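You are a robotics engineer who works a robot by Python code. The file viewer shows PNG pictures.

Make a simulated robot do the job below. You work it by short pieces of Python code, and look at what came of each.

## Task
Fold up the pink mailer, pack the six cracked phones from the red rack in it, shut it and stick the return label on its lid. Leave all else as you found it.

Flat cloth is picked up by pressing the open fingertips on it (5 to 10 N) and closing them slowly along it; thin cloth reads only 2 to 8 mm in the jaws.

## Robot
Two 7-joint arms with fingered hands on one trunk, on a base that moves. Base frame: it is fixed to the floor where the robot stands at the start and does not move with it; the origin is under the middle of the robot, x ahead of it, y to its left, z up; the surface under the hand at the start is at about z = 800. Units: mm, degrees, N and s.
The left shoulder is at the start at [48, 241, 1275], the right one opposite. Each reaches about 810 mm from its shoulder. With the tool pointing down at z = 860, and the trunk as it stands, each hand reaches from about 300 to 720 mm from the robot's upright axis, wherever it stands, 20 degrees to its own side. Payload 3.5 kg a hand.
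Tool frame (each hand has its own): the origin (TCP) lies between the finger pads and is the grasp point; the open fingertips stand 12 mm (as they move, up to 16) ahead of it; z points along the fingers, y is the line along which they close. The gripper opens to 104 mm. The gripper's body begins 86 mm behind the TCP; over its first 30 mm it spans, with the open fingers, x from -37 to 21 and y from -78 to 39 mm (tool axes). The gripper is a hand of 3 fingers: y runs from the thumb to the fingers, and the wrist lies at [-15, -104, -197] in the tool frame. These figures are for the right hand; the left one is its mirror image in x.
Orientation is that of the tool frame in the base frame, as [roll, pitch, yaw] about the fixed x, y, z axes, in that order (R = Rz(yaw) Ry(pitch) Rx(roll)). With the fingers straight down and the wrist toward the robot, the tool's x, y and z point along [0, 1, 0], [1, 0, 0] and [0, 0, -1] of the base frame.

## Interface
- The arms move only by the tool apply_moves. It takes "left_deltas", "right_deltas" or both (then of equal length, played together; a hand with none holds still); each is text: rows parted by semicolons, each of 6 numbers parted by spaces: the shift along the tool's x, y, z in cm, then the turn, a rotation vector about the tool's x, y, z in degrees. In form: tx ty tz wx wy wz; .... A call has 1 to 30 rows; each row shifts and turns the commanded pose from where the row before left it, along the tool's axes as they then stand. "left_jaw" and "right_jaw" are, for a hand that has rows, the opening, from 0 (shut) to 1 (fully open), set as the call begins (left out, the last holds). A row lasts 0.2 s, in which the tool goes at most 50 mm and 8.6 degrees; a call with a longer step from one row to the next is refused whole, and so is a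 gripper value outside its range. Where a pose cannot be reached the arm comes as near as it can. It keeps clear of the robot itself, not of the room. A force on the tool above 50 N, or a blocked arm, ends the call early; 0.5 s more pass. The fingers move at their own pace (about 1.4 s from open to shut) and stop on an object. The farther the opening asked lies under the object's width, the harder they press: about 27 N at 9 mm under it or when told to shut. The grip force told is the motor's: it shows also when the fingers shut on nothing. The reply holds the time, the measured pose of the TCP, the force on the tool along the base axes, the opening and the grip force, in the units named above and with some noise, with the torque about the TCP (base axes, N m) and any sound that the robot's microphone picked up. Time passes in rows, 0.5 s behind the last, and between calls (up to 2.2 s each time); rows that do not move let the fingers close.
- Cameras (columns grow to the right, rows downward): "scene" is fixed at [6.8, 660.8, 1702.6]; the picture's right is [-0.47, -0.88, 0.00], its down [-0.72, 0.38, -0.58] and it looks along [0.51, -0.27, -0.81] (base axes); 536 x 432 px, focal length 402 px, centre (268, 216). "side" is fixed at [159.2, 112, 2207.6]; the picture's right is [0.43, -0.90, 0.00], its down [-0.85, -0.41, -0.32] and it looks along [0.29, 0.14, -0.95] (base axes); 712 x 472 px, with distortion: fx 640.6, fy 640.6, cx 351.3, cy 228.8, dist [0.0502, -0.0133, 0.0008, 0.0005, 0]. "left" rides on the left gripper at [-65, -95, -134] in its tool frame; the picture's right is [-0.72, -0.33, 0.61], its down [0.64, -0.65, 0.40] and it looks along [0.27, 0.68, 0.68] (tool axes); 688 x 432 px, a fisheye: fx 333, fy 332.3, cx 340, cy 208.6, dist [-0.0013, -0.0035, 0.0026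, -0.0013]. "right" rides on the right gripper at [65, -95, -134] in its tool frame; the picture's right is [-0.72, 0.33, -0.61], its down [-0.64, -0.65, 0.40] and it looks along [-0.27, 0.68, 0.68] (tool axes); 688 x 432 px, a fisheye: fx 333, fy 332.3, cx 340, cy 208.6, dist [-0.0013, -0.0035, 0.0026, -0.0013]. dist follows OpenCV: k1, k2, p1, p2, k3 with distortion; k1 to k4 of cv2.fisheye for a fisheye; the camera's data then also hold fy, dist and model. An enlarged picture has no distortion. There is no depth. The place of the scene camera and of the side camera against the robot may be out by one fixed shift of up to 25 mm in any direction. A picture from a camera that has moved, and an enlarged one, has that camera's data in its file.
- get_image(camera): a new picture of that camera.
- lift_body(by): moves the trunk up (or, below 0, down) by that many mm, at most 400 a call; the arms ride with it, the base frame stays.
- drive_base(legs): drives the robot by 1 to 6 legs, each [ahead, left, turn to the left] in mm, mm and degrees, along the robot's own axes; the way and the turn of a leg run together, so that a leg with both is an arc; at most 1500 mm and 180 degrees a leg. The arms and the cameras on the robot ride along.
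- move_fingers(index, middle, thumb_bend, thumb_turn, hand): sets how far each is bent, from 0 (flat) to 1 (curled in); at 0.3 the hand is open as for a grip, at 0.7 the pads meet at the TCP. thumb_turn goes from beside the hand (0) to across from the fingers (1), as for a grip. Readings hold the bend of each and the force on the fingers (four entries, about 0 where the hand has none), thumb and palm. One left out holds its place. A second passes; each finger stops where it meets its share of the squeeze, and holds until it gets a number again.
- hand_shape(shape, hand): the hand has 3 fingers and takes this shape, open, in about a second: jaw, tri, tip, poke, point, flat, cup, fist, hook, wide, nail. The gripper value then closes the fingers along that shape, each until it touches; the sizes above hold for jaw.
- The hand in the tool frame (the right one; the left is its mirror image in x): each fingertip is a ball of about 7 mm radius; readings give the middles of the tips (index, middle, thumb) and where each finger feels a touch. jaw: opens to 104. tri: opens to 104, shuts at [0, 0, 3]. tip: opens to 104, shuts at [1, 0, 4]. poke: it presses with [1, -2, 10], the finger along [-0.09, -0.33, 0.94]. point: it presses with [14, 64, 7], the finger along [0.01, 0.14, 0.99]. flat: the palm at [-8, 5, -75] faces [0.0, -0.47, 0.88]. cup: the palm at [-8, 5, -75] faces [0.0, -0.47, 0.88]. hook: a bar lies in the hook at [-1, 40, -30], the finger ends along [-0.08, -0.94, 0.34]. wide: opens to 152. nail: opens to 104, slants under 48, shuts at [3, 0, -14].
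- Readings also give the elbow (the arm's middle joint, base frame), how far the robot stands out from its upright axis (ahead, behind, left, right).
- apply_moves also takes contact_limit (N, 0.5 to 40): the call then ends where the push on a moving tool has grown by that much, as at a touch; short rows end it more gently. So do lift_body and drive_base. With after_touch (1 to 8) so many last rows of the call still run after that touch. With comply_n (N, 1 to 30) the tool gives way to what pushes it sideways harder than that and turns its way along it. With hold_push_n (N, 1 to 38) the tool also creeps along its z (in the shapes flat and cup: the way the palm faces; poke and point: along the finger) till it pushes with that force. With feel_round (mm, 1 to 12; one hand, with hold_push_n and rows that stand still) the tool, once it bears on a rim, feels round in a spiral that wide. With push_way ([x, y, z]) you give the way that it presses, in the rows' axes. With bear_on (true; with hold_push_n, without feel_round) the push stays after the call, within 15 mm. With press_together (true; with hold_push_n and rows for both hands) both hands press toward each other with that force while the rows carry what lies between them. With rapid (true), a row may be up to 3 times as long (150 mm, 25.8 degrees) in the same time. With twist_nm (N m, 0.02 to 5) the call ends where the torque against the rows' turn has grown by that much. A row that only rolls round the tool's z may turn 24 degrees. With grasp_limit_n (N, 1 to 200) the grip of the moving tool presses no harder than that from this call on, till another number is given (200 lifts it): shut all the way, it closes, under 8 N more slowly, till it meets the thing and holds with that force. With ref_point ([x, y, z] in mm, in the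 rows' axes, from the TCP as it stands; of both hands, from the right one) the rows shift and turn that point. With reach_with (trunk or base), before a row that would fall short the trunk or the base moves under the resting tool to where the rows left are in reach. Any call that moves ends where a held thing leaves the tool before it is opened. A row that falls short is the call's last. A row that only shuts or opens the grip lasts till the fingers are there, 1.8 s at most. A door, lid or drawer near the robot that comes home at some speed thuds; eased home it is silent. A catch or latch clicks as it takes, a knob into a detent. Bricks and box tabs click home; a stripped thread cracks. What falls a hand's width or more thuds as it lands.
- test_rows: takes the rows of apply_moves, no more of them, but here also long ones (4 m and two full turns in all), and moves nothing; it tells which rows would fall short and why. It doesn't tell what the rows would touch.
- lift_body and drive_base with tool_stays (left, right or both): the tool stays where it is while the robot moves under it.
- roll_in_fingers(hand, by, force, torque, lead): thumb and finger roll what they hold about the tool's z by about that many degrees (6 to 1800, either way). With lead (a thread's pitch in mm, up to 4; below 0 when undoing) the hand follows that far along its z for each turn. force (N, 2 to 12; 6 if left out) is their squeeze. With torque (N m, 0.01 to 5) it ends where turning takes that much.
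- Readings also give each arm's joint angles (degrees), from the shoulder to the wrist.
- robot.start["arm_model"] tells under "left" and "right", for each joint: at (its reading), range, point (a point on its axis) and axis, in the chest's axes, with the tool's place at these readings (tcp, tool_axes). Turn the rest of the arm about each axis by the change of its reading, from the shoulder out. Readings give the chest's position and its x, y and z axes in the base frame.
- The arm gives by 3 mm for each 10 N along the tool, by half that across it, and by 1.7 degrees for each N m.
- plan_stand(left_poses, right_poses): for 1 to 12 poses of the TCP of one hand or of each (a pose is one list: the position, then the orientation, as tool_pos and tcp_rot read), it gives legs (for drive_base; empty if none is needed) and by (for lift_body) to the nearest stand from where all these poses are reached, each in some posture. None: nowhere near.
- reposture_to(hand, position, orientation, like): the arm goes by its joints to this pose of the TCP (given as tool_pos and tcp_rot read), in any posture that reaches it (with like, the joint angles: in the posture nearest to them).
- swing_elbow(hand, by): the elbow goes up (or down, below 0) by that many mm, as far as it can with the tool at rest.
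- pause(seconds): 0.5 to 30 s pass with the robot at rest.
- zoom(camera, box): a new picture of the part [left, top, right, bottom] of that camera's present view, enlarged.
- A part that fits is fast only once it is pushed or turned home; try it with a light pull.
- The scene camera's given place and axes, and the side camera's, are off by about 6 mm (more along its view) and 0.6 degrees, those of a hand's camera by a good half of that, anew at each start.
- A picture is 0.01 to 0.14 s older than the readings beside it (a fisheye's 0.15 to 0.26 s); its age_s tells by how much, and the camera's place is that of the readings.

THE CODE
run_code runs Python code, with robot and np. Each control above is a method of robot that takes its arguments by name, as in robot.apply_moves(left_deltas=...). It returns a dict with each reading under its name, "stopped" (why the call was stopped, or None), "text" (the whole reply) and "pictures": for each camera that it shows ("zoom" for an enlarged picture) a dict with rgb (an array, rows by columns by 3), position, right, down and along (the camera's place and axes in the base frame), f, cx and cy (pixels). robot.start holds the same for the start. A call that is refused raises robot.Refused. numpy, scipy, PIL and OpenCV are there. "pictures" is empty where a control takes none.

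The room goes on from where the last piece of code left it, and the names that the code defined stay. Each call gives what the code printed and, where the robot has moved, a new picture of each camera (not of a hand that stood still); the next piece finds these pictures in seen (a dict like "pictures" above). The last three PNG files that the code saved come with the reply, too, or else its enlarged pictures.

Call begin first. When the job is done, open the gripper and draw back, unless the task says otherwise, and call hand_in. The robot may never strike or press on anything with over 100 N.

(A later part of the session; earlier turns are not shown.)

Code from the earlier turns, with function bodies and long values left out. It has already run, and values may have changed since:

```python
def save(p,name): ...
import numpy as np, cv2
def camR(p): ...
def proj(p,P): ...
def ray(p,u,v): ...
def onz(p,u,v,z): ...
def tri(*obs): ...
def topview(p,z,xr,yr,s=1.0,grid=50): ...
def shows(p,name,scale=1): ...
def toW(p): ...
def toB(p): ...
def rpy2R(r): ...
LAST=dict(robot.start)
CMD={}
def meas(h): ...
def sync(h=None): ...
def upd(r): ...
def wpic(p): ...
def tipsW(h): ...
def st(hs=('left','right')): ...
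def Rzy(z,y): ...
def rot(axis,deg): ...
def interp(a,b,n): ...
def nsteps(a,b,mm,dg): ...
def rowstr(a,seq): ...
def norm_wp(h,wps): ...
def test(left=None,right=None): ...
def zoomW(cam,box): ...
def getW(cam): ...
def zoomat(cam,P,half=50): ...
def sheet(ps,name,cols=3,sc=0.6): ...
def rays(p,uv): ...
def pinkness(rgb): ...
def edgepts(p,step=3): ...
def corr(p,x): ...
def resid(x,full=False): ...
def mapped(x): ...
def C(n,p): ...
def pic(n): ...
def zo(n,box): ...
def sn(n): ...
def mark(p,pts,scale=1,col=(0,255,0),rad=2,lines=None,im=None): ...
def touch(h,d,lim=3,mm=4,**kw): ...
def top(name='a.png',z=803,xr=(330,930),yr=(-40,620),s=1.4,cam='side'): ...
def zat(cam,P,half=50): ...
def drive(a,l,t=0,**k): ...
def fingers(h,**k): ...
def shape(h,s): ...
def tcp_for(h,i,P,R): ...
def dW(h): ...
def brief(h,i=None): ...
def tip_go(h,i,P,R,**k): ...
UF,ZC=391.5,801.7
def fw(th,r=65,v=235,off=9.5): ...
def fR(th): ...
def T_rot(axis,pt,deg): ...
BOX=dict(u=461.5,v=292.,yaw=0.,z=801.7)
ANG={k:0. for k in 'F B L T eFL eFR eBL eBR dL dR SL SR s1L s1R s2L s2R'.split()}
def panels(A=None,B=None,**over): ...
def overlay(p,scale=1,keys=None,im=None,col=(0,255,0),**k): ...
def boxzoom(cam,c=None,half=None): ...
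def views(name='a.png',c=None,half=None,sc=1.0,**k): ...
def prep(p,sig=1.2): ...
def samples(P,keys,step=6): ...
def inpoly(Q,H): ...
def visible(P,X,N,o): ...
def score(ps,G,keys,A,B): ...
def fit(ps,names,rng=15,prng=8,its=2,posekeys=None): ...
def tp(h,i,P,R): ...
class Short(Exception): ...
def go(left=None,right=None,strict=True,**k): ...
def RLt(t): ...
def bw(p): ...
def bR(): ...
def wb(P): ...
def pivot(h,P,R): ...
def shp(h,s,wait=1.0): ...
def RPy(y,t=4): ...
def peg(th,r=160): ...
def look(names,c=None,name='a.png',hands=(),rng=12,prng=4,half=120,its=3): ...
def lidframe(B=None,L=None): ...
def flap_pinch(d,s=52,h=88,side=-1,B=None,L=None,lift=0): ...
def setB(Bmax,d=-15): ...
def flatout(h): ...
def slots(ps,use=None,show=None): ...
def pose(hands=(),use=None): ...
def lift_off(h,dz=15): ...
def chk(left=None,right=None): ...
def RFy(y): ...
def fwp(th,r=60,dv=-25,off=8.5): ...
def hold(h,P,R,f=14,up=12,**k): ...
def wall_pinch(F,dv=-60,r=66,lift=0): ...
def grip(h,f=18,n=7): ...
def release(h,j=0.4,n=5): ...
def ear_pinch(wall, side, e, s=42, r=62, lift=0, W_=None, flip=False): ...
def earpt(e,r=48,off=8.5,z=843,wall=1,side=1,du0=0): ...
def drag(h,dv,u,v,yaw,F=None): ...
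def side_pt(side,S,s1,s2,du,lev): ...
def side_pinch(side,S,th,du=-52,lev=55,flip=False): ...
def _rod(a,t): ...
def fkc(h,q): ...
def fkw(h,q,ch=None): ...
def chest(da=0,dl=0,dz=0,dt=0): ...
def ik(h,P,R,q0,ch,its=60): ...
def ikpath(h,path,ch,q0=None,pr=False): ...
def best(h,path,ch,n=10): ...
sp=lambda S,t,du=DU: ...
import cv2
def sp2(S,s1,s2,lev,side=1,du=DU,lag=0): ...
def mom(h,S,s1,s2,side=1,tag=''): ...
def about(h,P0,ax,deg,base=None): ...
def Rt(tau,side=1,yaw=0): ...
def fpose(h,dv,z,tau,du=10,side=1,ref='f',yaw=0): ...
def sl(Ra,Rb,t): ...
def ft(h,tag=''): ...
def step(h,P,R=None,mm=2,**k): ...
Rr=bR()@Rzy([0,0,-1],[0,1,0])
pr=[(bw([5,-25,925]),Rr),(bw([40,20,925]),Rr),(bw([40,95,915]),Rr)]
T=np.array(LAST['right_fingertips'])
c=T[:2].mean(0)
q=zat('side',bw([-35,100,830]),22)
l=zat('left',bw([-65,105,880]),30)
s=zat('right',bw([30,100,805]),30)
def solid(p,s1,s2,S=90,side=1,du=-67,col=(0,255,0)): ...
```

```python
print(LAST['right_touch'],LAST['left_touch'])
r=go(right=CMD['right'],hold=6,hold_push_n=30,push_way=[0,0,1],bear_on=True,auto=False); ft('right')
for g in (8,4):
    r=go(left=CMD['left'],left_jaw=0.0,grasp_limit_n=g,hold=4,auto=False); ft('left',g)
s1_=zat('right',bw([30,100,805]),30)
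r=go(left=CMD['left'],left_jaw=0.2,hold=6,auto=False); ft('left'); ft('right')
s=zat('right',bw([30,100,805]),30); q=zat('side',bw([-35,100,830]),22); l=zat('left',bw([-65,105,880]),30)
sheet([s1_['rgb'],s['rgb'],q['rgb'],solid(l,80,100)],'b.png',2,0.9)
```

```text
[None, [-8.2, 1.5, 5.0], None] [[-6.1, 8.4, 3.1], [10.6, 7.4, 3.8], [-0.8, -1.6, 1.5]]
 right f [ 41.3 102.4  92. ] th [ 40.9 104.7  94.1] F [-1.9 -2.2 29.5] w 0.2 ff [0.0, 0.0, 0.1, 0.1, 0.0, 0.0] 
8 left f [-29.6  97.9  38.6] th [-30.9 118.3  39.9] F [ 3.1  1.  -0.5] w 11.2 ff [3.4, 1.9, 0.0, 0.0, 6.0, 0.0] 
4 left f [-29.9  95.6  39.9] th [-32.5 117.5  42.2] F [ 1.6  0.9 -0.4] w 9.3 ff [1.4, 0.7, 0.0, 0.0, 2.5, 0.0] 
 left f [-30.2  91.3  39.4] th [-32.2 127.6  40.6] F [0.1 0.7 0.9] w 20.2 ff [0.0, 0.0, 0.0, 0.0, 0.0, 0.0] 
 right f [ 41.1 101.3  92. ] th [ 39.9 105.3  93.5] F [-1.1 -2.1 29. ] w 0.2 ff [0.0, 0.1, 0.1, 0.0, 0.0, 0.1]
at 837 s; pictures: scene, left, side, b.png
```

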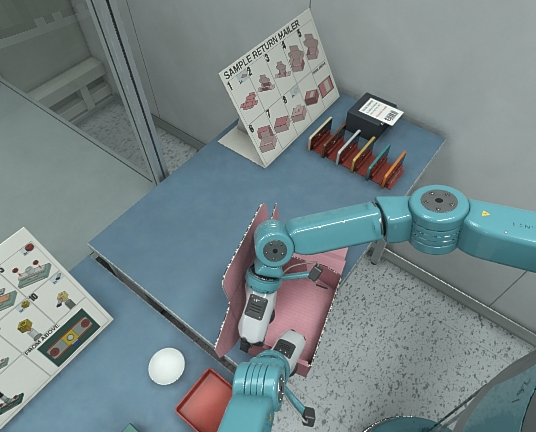

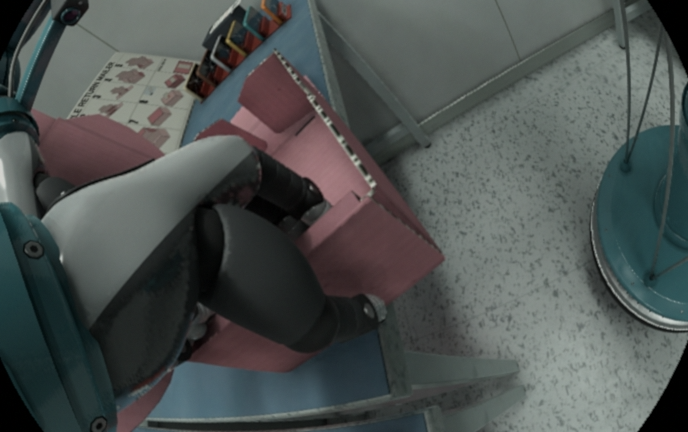

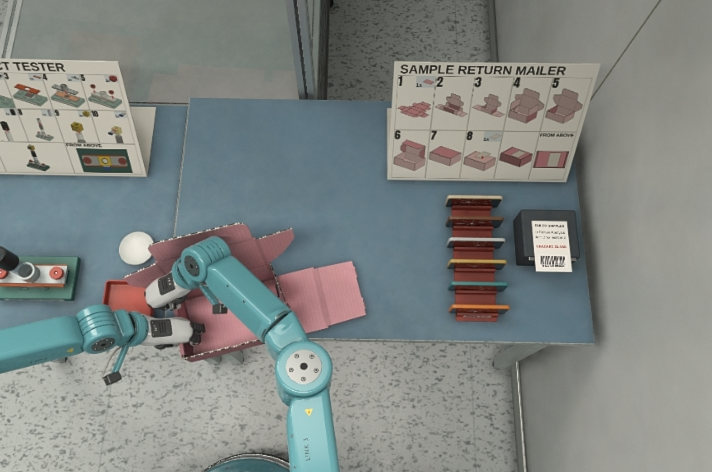

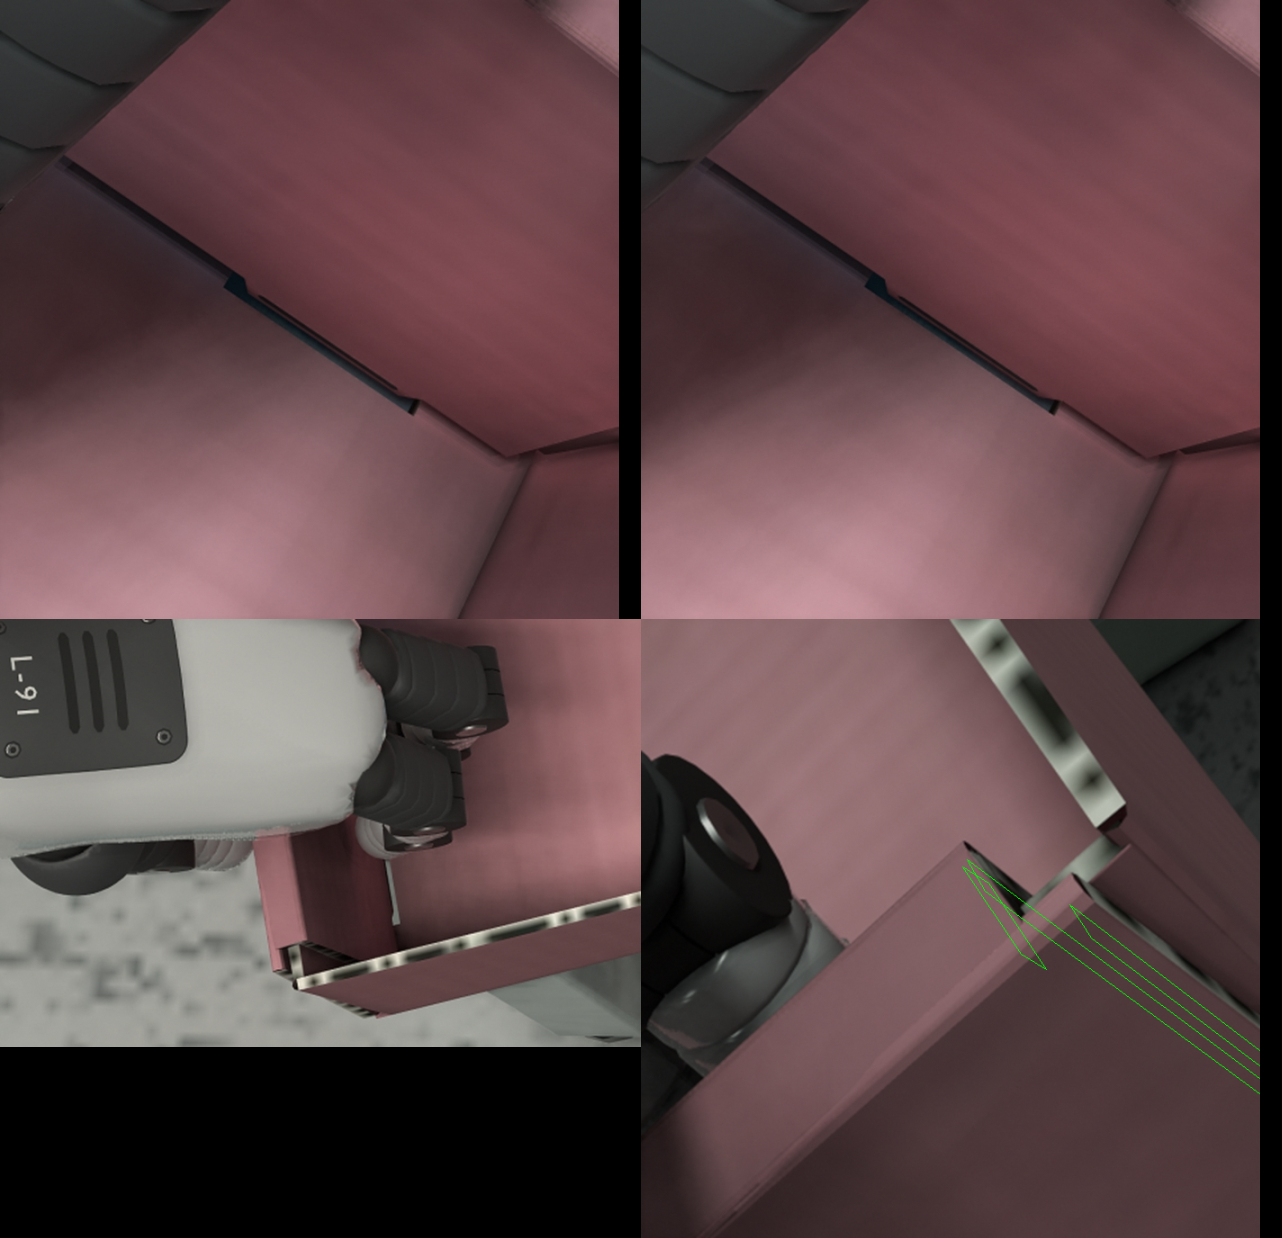

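```python
ims=[]
for f in (15,5):
    r=go(right=CMD['right'],hold=8,hold_push_n=f,push_way=[0,0,1],auto=False); ft('right',f); ft('left')
    ims.append(zat('right',bw([30,100,805]),30)['rgb'])
sync('right'); go(right=(CMD['right'][0]+[0,0,8],None),mm=2,hold=4,auto=False); ft('right'); ft('left')
ims.append(zat('right',bw([30,100,805]),30)['rgb']); ims.append(zat('side',bw([-35,100,830]),22)['rgb'])
sheet(ims,'b.png',2,0.9)
```

```text
15 right f [ 39.9 100.8  91.7] th [ 38.8 105.   93.6] F [-0.9 -1.9 15.5] w 0.2 ff [0.0, 0.1, 0.1, 0.1, 0.0, 0.1] 
 left f [-29.5  91.3  39. ] th [-31.5 127.5  40.2] F [-0.  -0.6 -0.5] w 20.2 ff [0.0, 0.1, 0.0, 0.0, 0.1, 0.1] 
5 right f [ 39.  102.2  92.2] th [ 38.7 104.5  95. ] F [-1.1 -1.5  5.4] w 0.2 ff [0.0, 0.0, 0.1, 0.0, 0.1, 0.0] 
 left f [-29.7  90.5  39. ] th [-31.7 126.8  40.2] F [ 0.1 -0.6  0.8] w 20.2 ff [0.1, 0.1, 0.1, 0.0, 0.0, 0.1] 
 right f [ 40.6 102.2  96.8] th [ 39.1 105.4 100.2] F [0.2 0.9 0.4] w 0.2 ff [0.0, 0.0, 0.0, 0.0, 0.1, 0.0] 
 left f [-29.4  90.6  38.8] th [-31.4 126.8  40. ] F [-0.3 -0.5 -0.6] w 20.2 ff [0.3, 0.2, 0.0, 0.0, 0.1, 0.1]
at 846 s; pictures: scene, right, side, b.png
```

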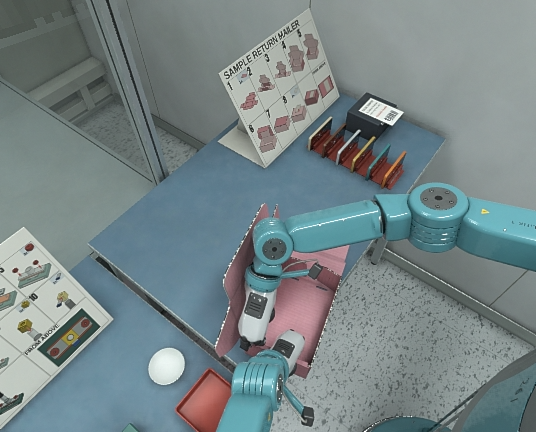

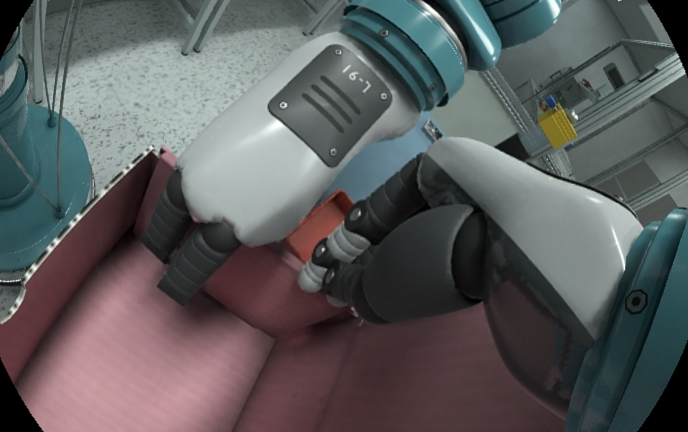

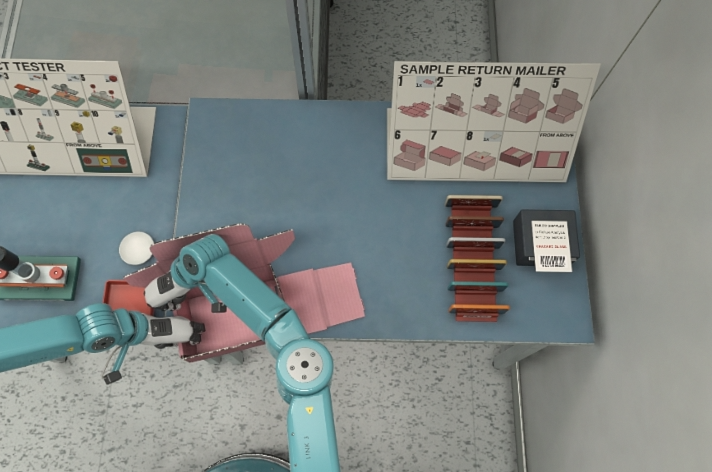

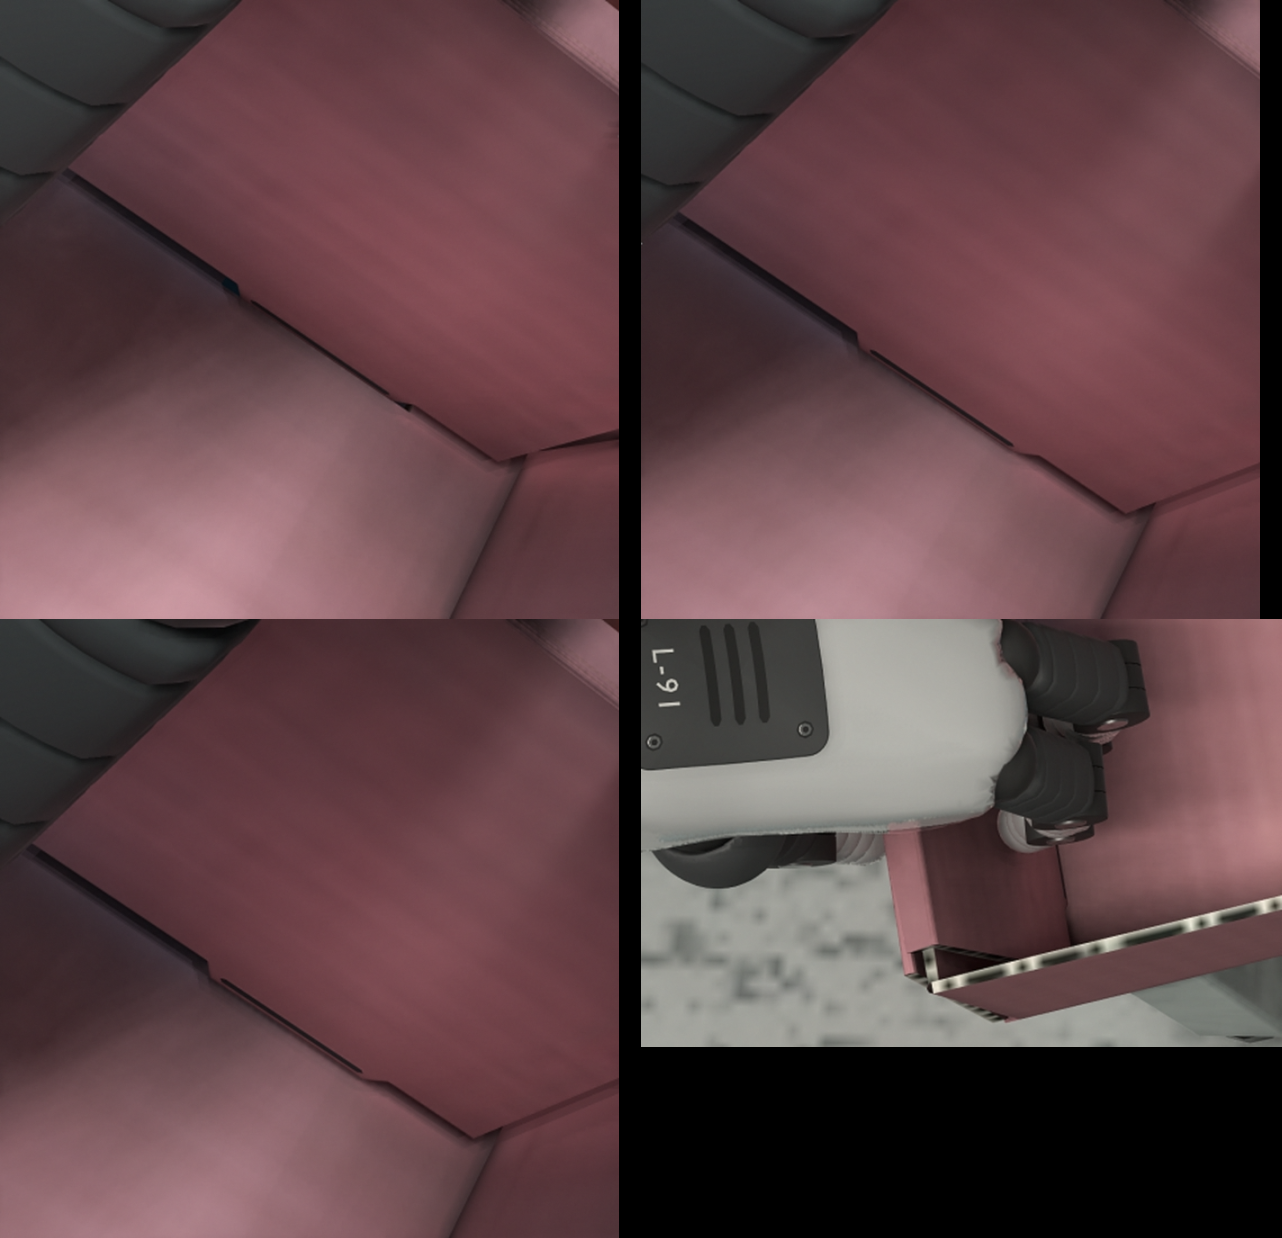

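```python
go(right=(CMD['right'][0]+[0,0,10],None),right_jaw=0.12,grasp_limit_n=200,mm=4,hold=5)
go(left=(bw([-28,106,ZC+42]),Rt(0)),left_jaw=0.0,grasp_limit_n=7,hold=8,auto=False); ft('left')
look(['u','v','yaw','SL','B'],name=None,hands=('right','left'),rng=4,prng=3); ft('left')
T=np.array(LAST['right_fingertips']); c=T[:2].mean(0); print(T)
go(right=(bw([38,100,ZC+101])-Rr@c,Rr),mm=4,hold=2); go(right=(bw([38,100,ZC+99])-Rr@c,Rr),mm=4,hold=2); ft('right')
touch('right',[0,0,-12],3,2,quiet=True); ft('right')
def tw(h): 
    P,R=meas(h); return [None if t is None else (wb(P+R@np.array(t))-[0,0,ZC]).round(1).tolist() for t in LAST[h+'_touch']]
for f in (12,20,28):
    r=go(right=CMD['right'],hold=8,hold_push_n=f,push_way=[0,0,1],bear_on=True,auto=False); ft('right',f); print(tw('right'))
    if 'click' in r['text'] or LAST['stopped']: break
s=zat('right',bw([30,100,805]),30); q=zat('side',bw([-35,100,830]),22); l=zat('left',bw([-65,105,880]),30)
sheet([s['rgb'],q['rgb'],solid(l,90,90)],'b.png',3,0.8)
```

```text
left f [-26.3  98.3  38.9] th [-28.5 118.6  39.6] F [ 0.   0.2 -0.4] w 6.9 ff [3.8, 1.9, 0.0, 0.1, 5.5, 0.1] 
{'u': 457.8, 'v': 304.9, 'yaw': 14.5, 'z': 801.7} {'F': 89.0, 'B': 84.0, 'L': -1.5, 'eFL': 84.4, 'eFR': 76.2, 'eBL': 80.0, 'eBR': 83.3, 'dR': -16.1, 'SL': 88.9, 's1L': 60, 's2L': 118}
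 left f [-23.8  94.7  38.9] th [-25.8 115.   39.6] F [ 0.   0.2 -0.4] w 6.9 ff [3.8, 1.9, 0.0, 0.1, 5.5, 0.1] 
[[  7.4  13.6   4.1]
 [-12.2  12.8   3.8]
 [ -0.2 -14.    3.2]]
 right f [38.6 99.5 99.1] th [36.2 72.4 99.9] F [ 0.4 -0.7 -0.3] w 12.9 ff [0.0, 0.0, 0.0, 0.0, 0.1, 0.1] 
 right f [38.7 98.9 92.5] th [36.4 72.3 93.2] F [ 0.3 -0.6  0.4] w 13.5 ff [0.5, 0.1, 0.0, 0.0, 0.0, 0.0] stopped in row 6 (right hand): the force on the tool changed by as much as was asked; the commanded pose now lies on the row's line, as far along as the tool got
12 right f [ 38.8 102.6  84.1] th [36.  74.5 84.3] F [-1.1 -0.9 11.6] w 14.0 ff [0.1, 11.5, 0.1, 0.1, 0.0, 0.1] 
[None, [47.1, 115.7, 86.6], None]
20 right f [ 38.4 102.5  81.7] th [36.1 75.3 82.2] F [-1.3  0.4 20.9] w 13.7 ff [0.0, 20.5, 0.0, 0.1, 0.1, 0.1] 
[None, [46.8, 115.7, 84.0], None]
>> heard: click, click
28 right f [ 37.9 105.8  82. ] th [35.5 79.6 81.1] F [-2.6  2.3 29.2] w 13.7 ff [0.6, 29.0, 0.0, 0.0, 0.0, 0.1] 
[[28.5, 115.3, 83.1], [45.8, 118.9, 84.6], None]
at 863 s; pictures: scene, right, left, side, b.png
```

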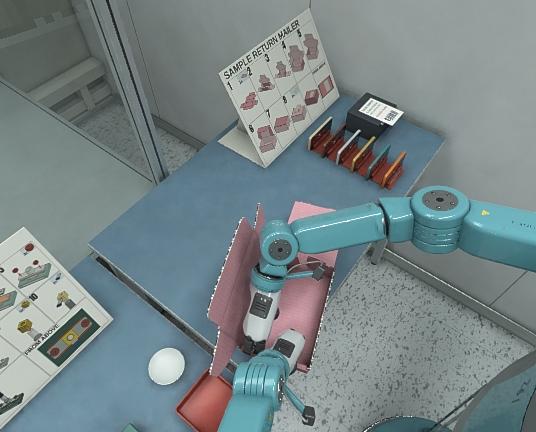

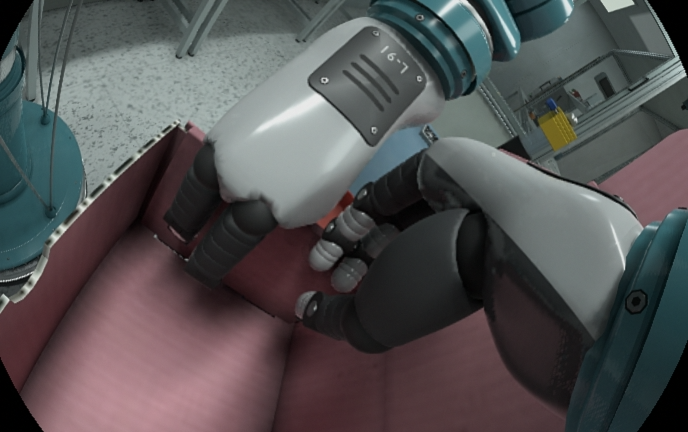

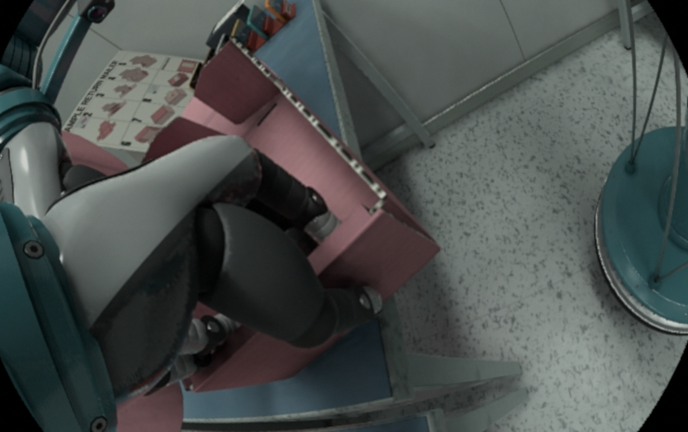

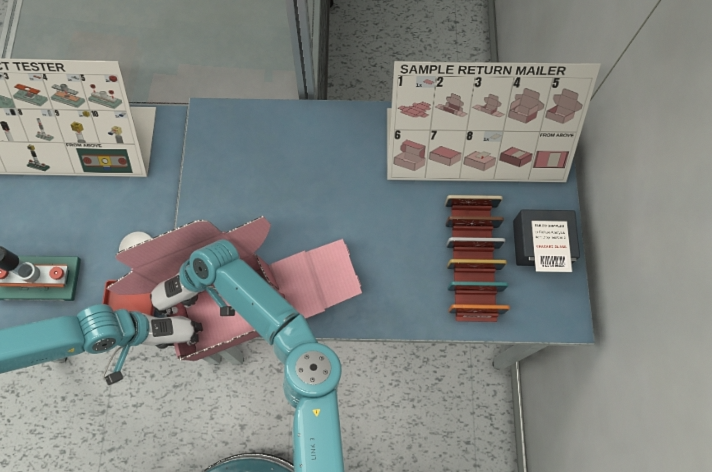

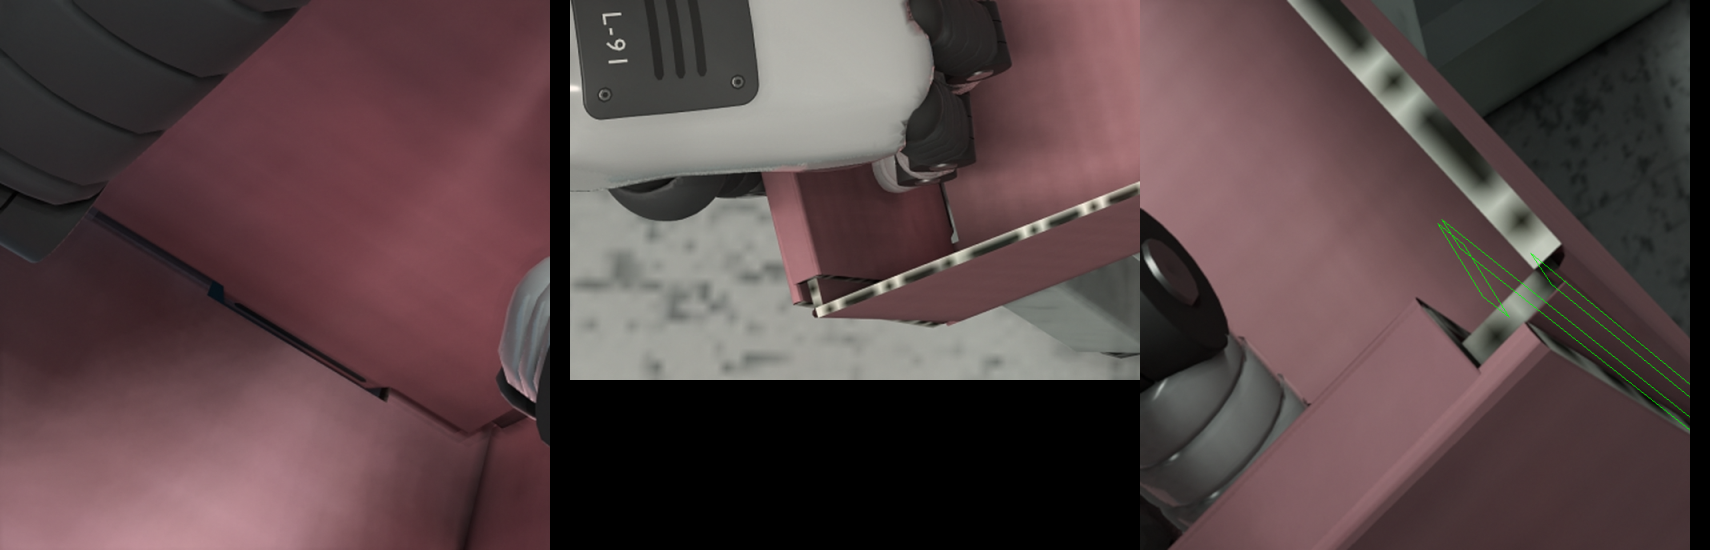

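```python
BOX.update(yaw=21,u=470,v=310); ANG.update(SL=90,s1L=85,s2L=95,F=84)
look(['u','v','yaw','F','B'],name=None,hands=('right','left'),rng=6,prng=10)
look(['u','v','yaw','F','B'],name='a.png',hands=('right','left'),rng=4,prng=4)
ims=[zat('right',bw([30,100,805]),30)['rgb']]
r=go(right=CMD['right'],hold=8,hold_push_n=8,push_way=[0,0,1],auto=False); ft('right')
sync('right'); go(right=(CMD['right'][0]+[0,0,25],None),mm=4,hold=3,auto=False); ft('right'); ft('left')
ims.append(zat('right',bw([30,100,805]),30)['rgb'])
r=go(left=CMD['left'],left_jaw=0.25,hold=8,auto=False); ft('left')
ims.append(zat('right',bw([30,100,805]),30)['rgb']); sheet(ims,'b.png',3,0.8)
```

```text
{'u': 481.1, 'v': 307.9, 'yaw': 20.9, 'z': 801.7} {'F': 83.3, 'B': 85.8, 'L': -1.5, 'eFL': 84.4, 'eFR': 76.2, 'eBL': 80.0, 'eBR': 83.3, 'dR': -16.1, 'SL': 90, 's1L': 85, 's2L': 95}
{'u': 481.1, 'v': 308.0, 'yaw': 20.9, 'z': 801.7} {'F': 83.3, 'B': 85.8, 'L': -1.5, 'eFL': 84.4, 'eFR': 76.2, 'eBL': 80.0, 'eBR': 83.3, 'dR': -16.1, 'SL': 90, 's1L': 85, 's2L': 95}
 right f [ 28.1 101.1  83.2] th [22.2 74.  83.3] F [ 0.5 -0.2  8.5] w 12.5 ff [0.0, 8.7, 0.1, 0.1, 0.0, 0.0] 
dev right [-1.68  0.66 -3.8 ]
 right f [ 26.7 101.8 104. ] th [ 20.9  75.1 104.7] F [-0.6  0.4 -0.4] w 12.9 ff [0.1, 0.0, 0.0, 0.0, 0.1, 0.0] 
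 left f [-36.1 103.9  38.7] th [-37.5 123.1  39.4] F [ 0.3  1.  -0.2] w 5.6 ff [4.4, 1.5, 0.0, 0.1, 6.1, 0.0] 
 left f [-37.9  91.2  38.9] th [-35.9 132.3  39.4] F [ 0.5 -0.5 -0.4] w 25.5 ff [0.1, 0.1, 0.1, 0.0, 0.0, 0.1]
at 870 s; pictures: scene, right, left, side, a.png, b.png
```

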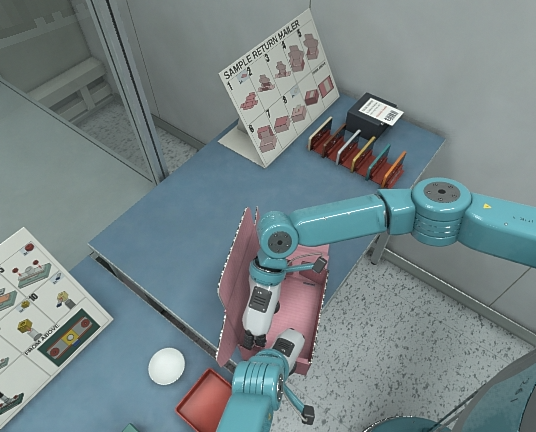

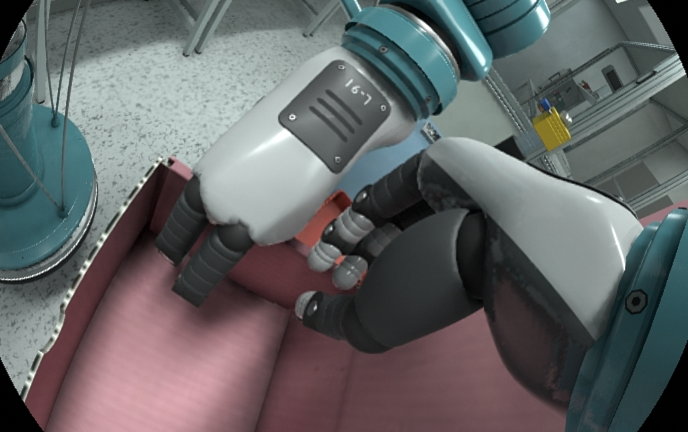

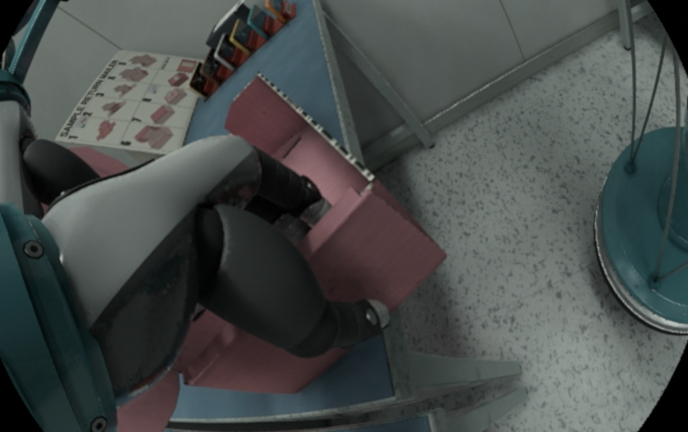

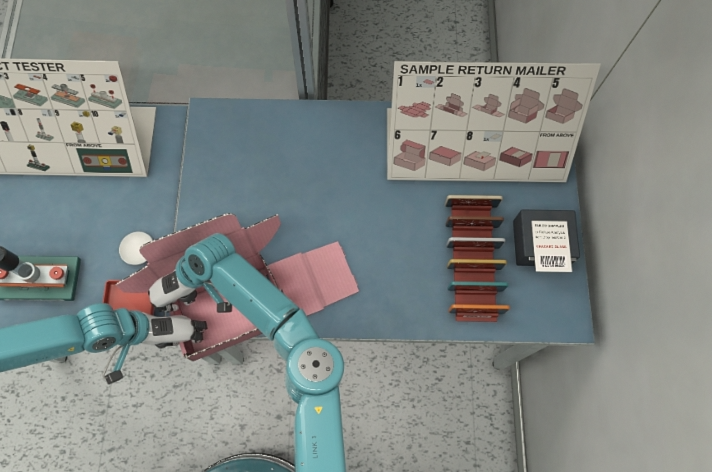

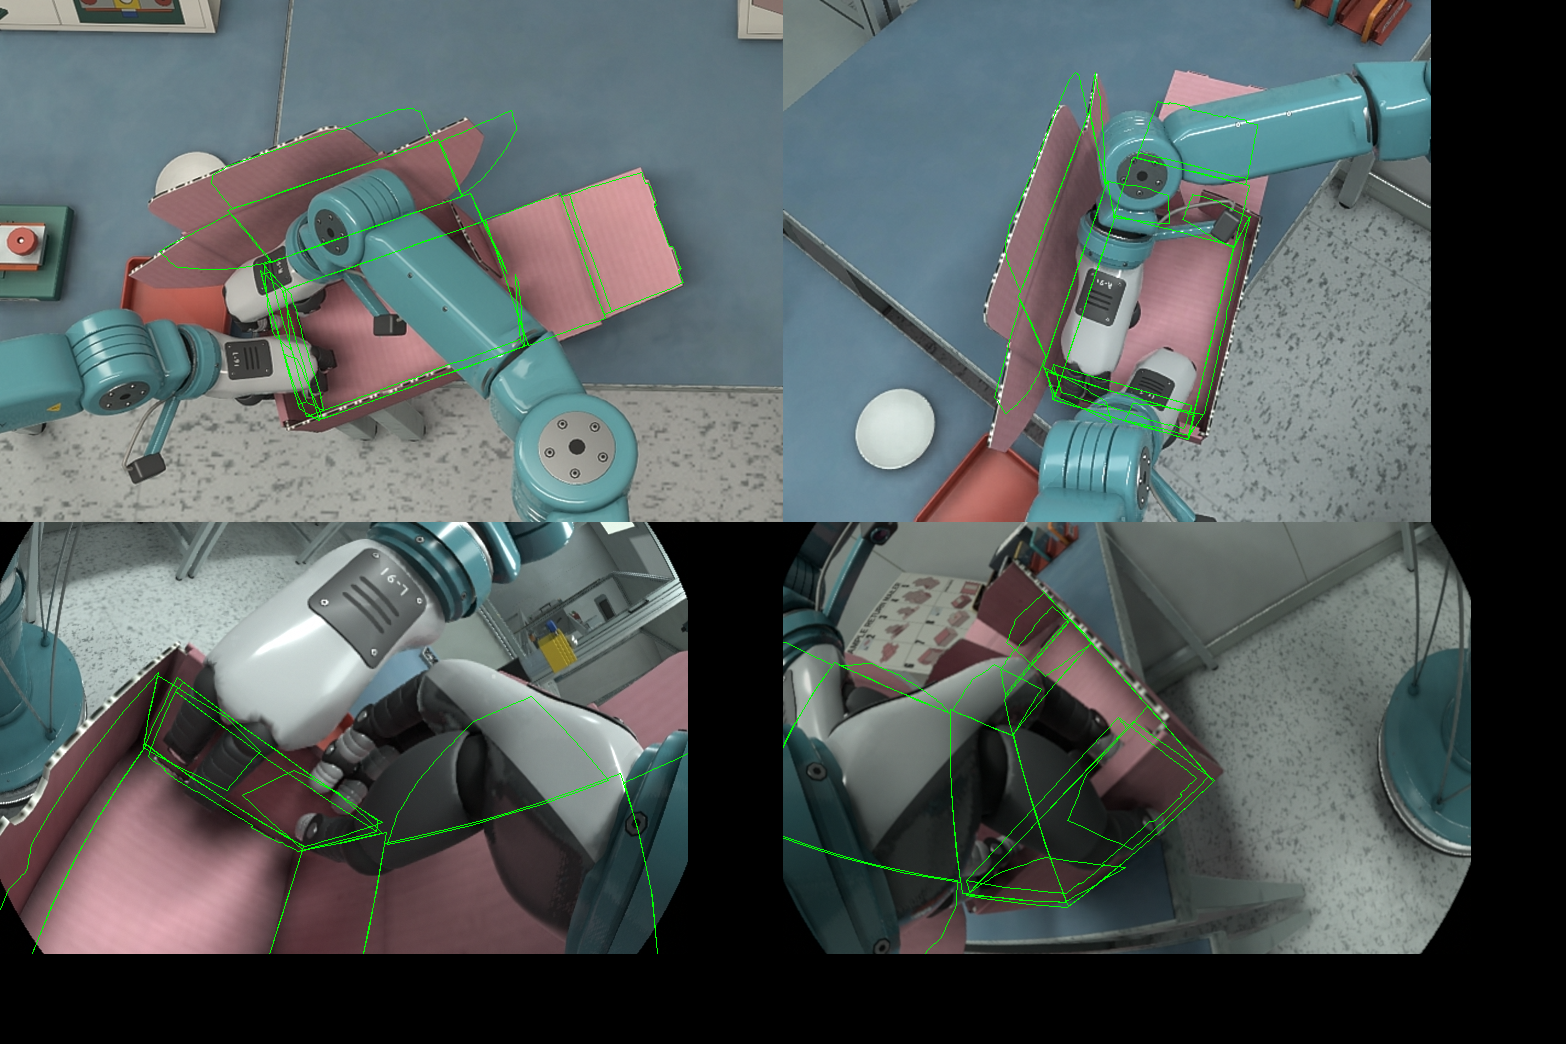

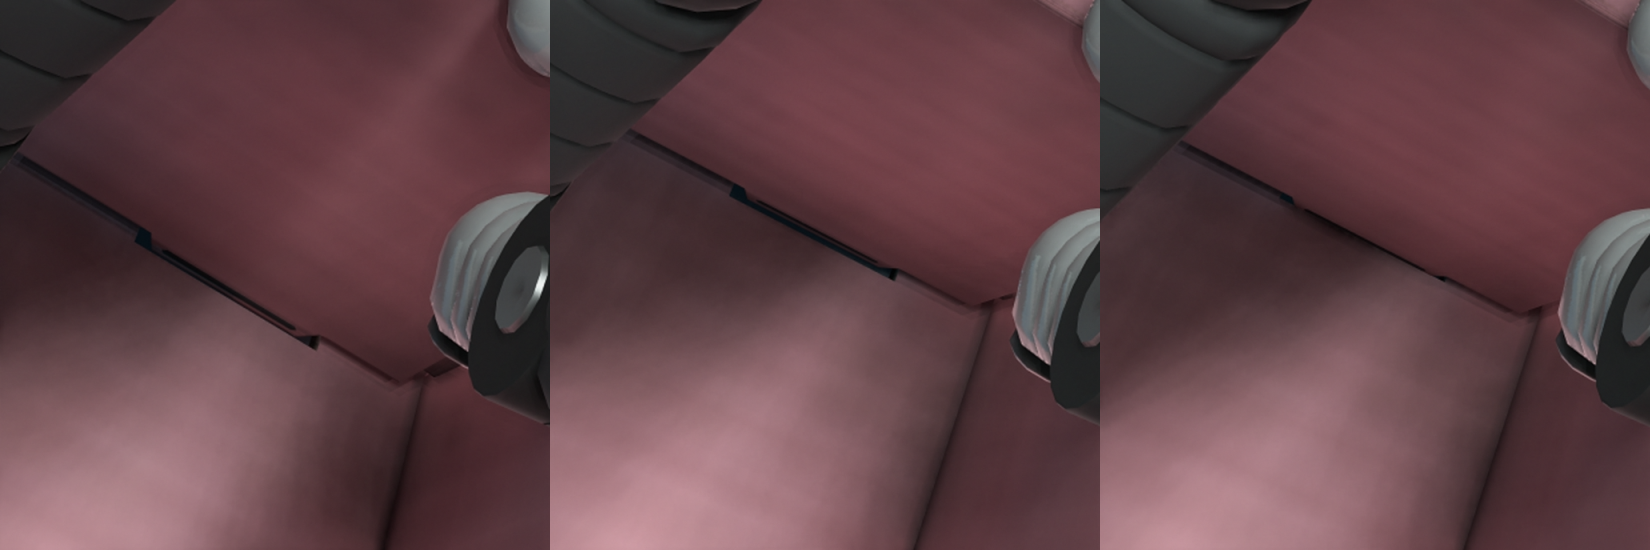

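```python
go(right=[(CMD['right'][0]+[0,0,30],None),(CMD['right'][0]+[-30,-110,50],None)],mm=12)
go(left=(CMD['left'][0]+[0,0,85],None),mm=8,hold=2)
go(left=(CMD['left'][0]+[-60,70,10],None),mm=15,hold=2)
BOX.update(yaw=23,u=486,v=300); ANG.update(F=85,B=85)
look(['u','v','yaw','F','B','L','SL'],name=None,hands=('right','left'),rng=6,prng=12)
look(['u','v','yaw','F','B','L','SL'],name='a.png',hands=('right','left'),rng=4,prng=4)
s=zat('right',bw([0,100,815]),60); q=zat('side',bw([0,100,830]),30)
sheet([s['rgb'],q['rgb']],'b.png',2,1.1)
```

```text
{'u': 476.4, 'v': 310.1, 'yaw': 22.6, 'z': 801.7} {'F': 83.4, 'B': 85.5, 'L': -1.5, 'eFL': 84.4, 'eFR': 76.2, 'eBL': 80.0, 'eBR': 83.3, 'dR': -16.1, 'SL': 85.6, 's1L': 85, 's2L': 95}
{'u': 474.5, 'v': 313.6, 'yaw': 22.7, 'z': 801.7} {'F': 86.3, 'B': 85.2, 'L': -1.4, 'eFL': 84.4, 'eFR': 76.2, 'eBL': 80.0, 'eBR': 83.3, 'dR': -16.1, 'SL': 88.3, 's1L': 85, 's2L': 95}
at 878 s; pictures: scene, right, left, side, a.png, b.png
```

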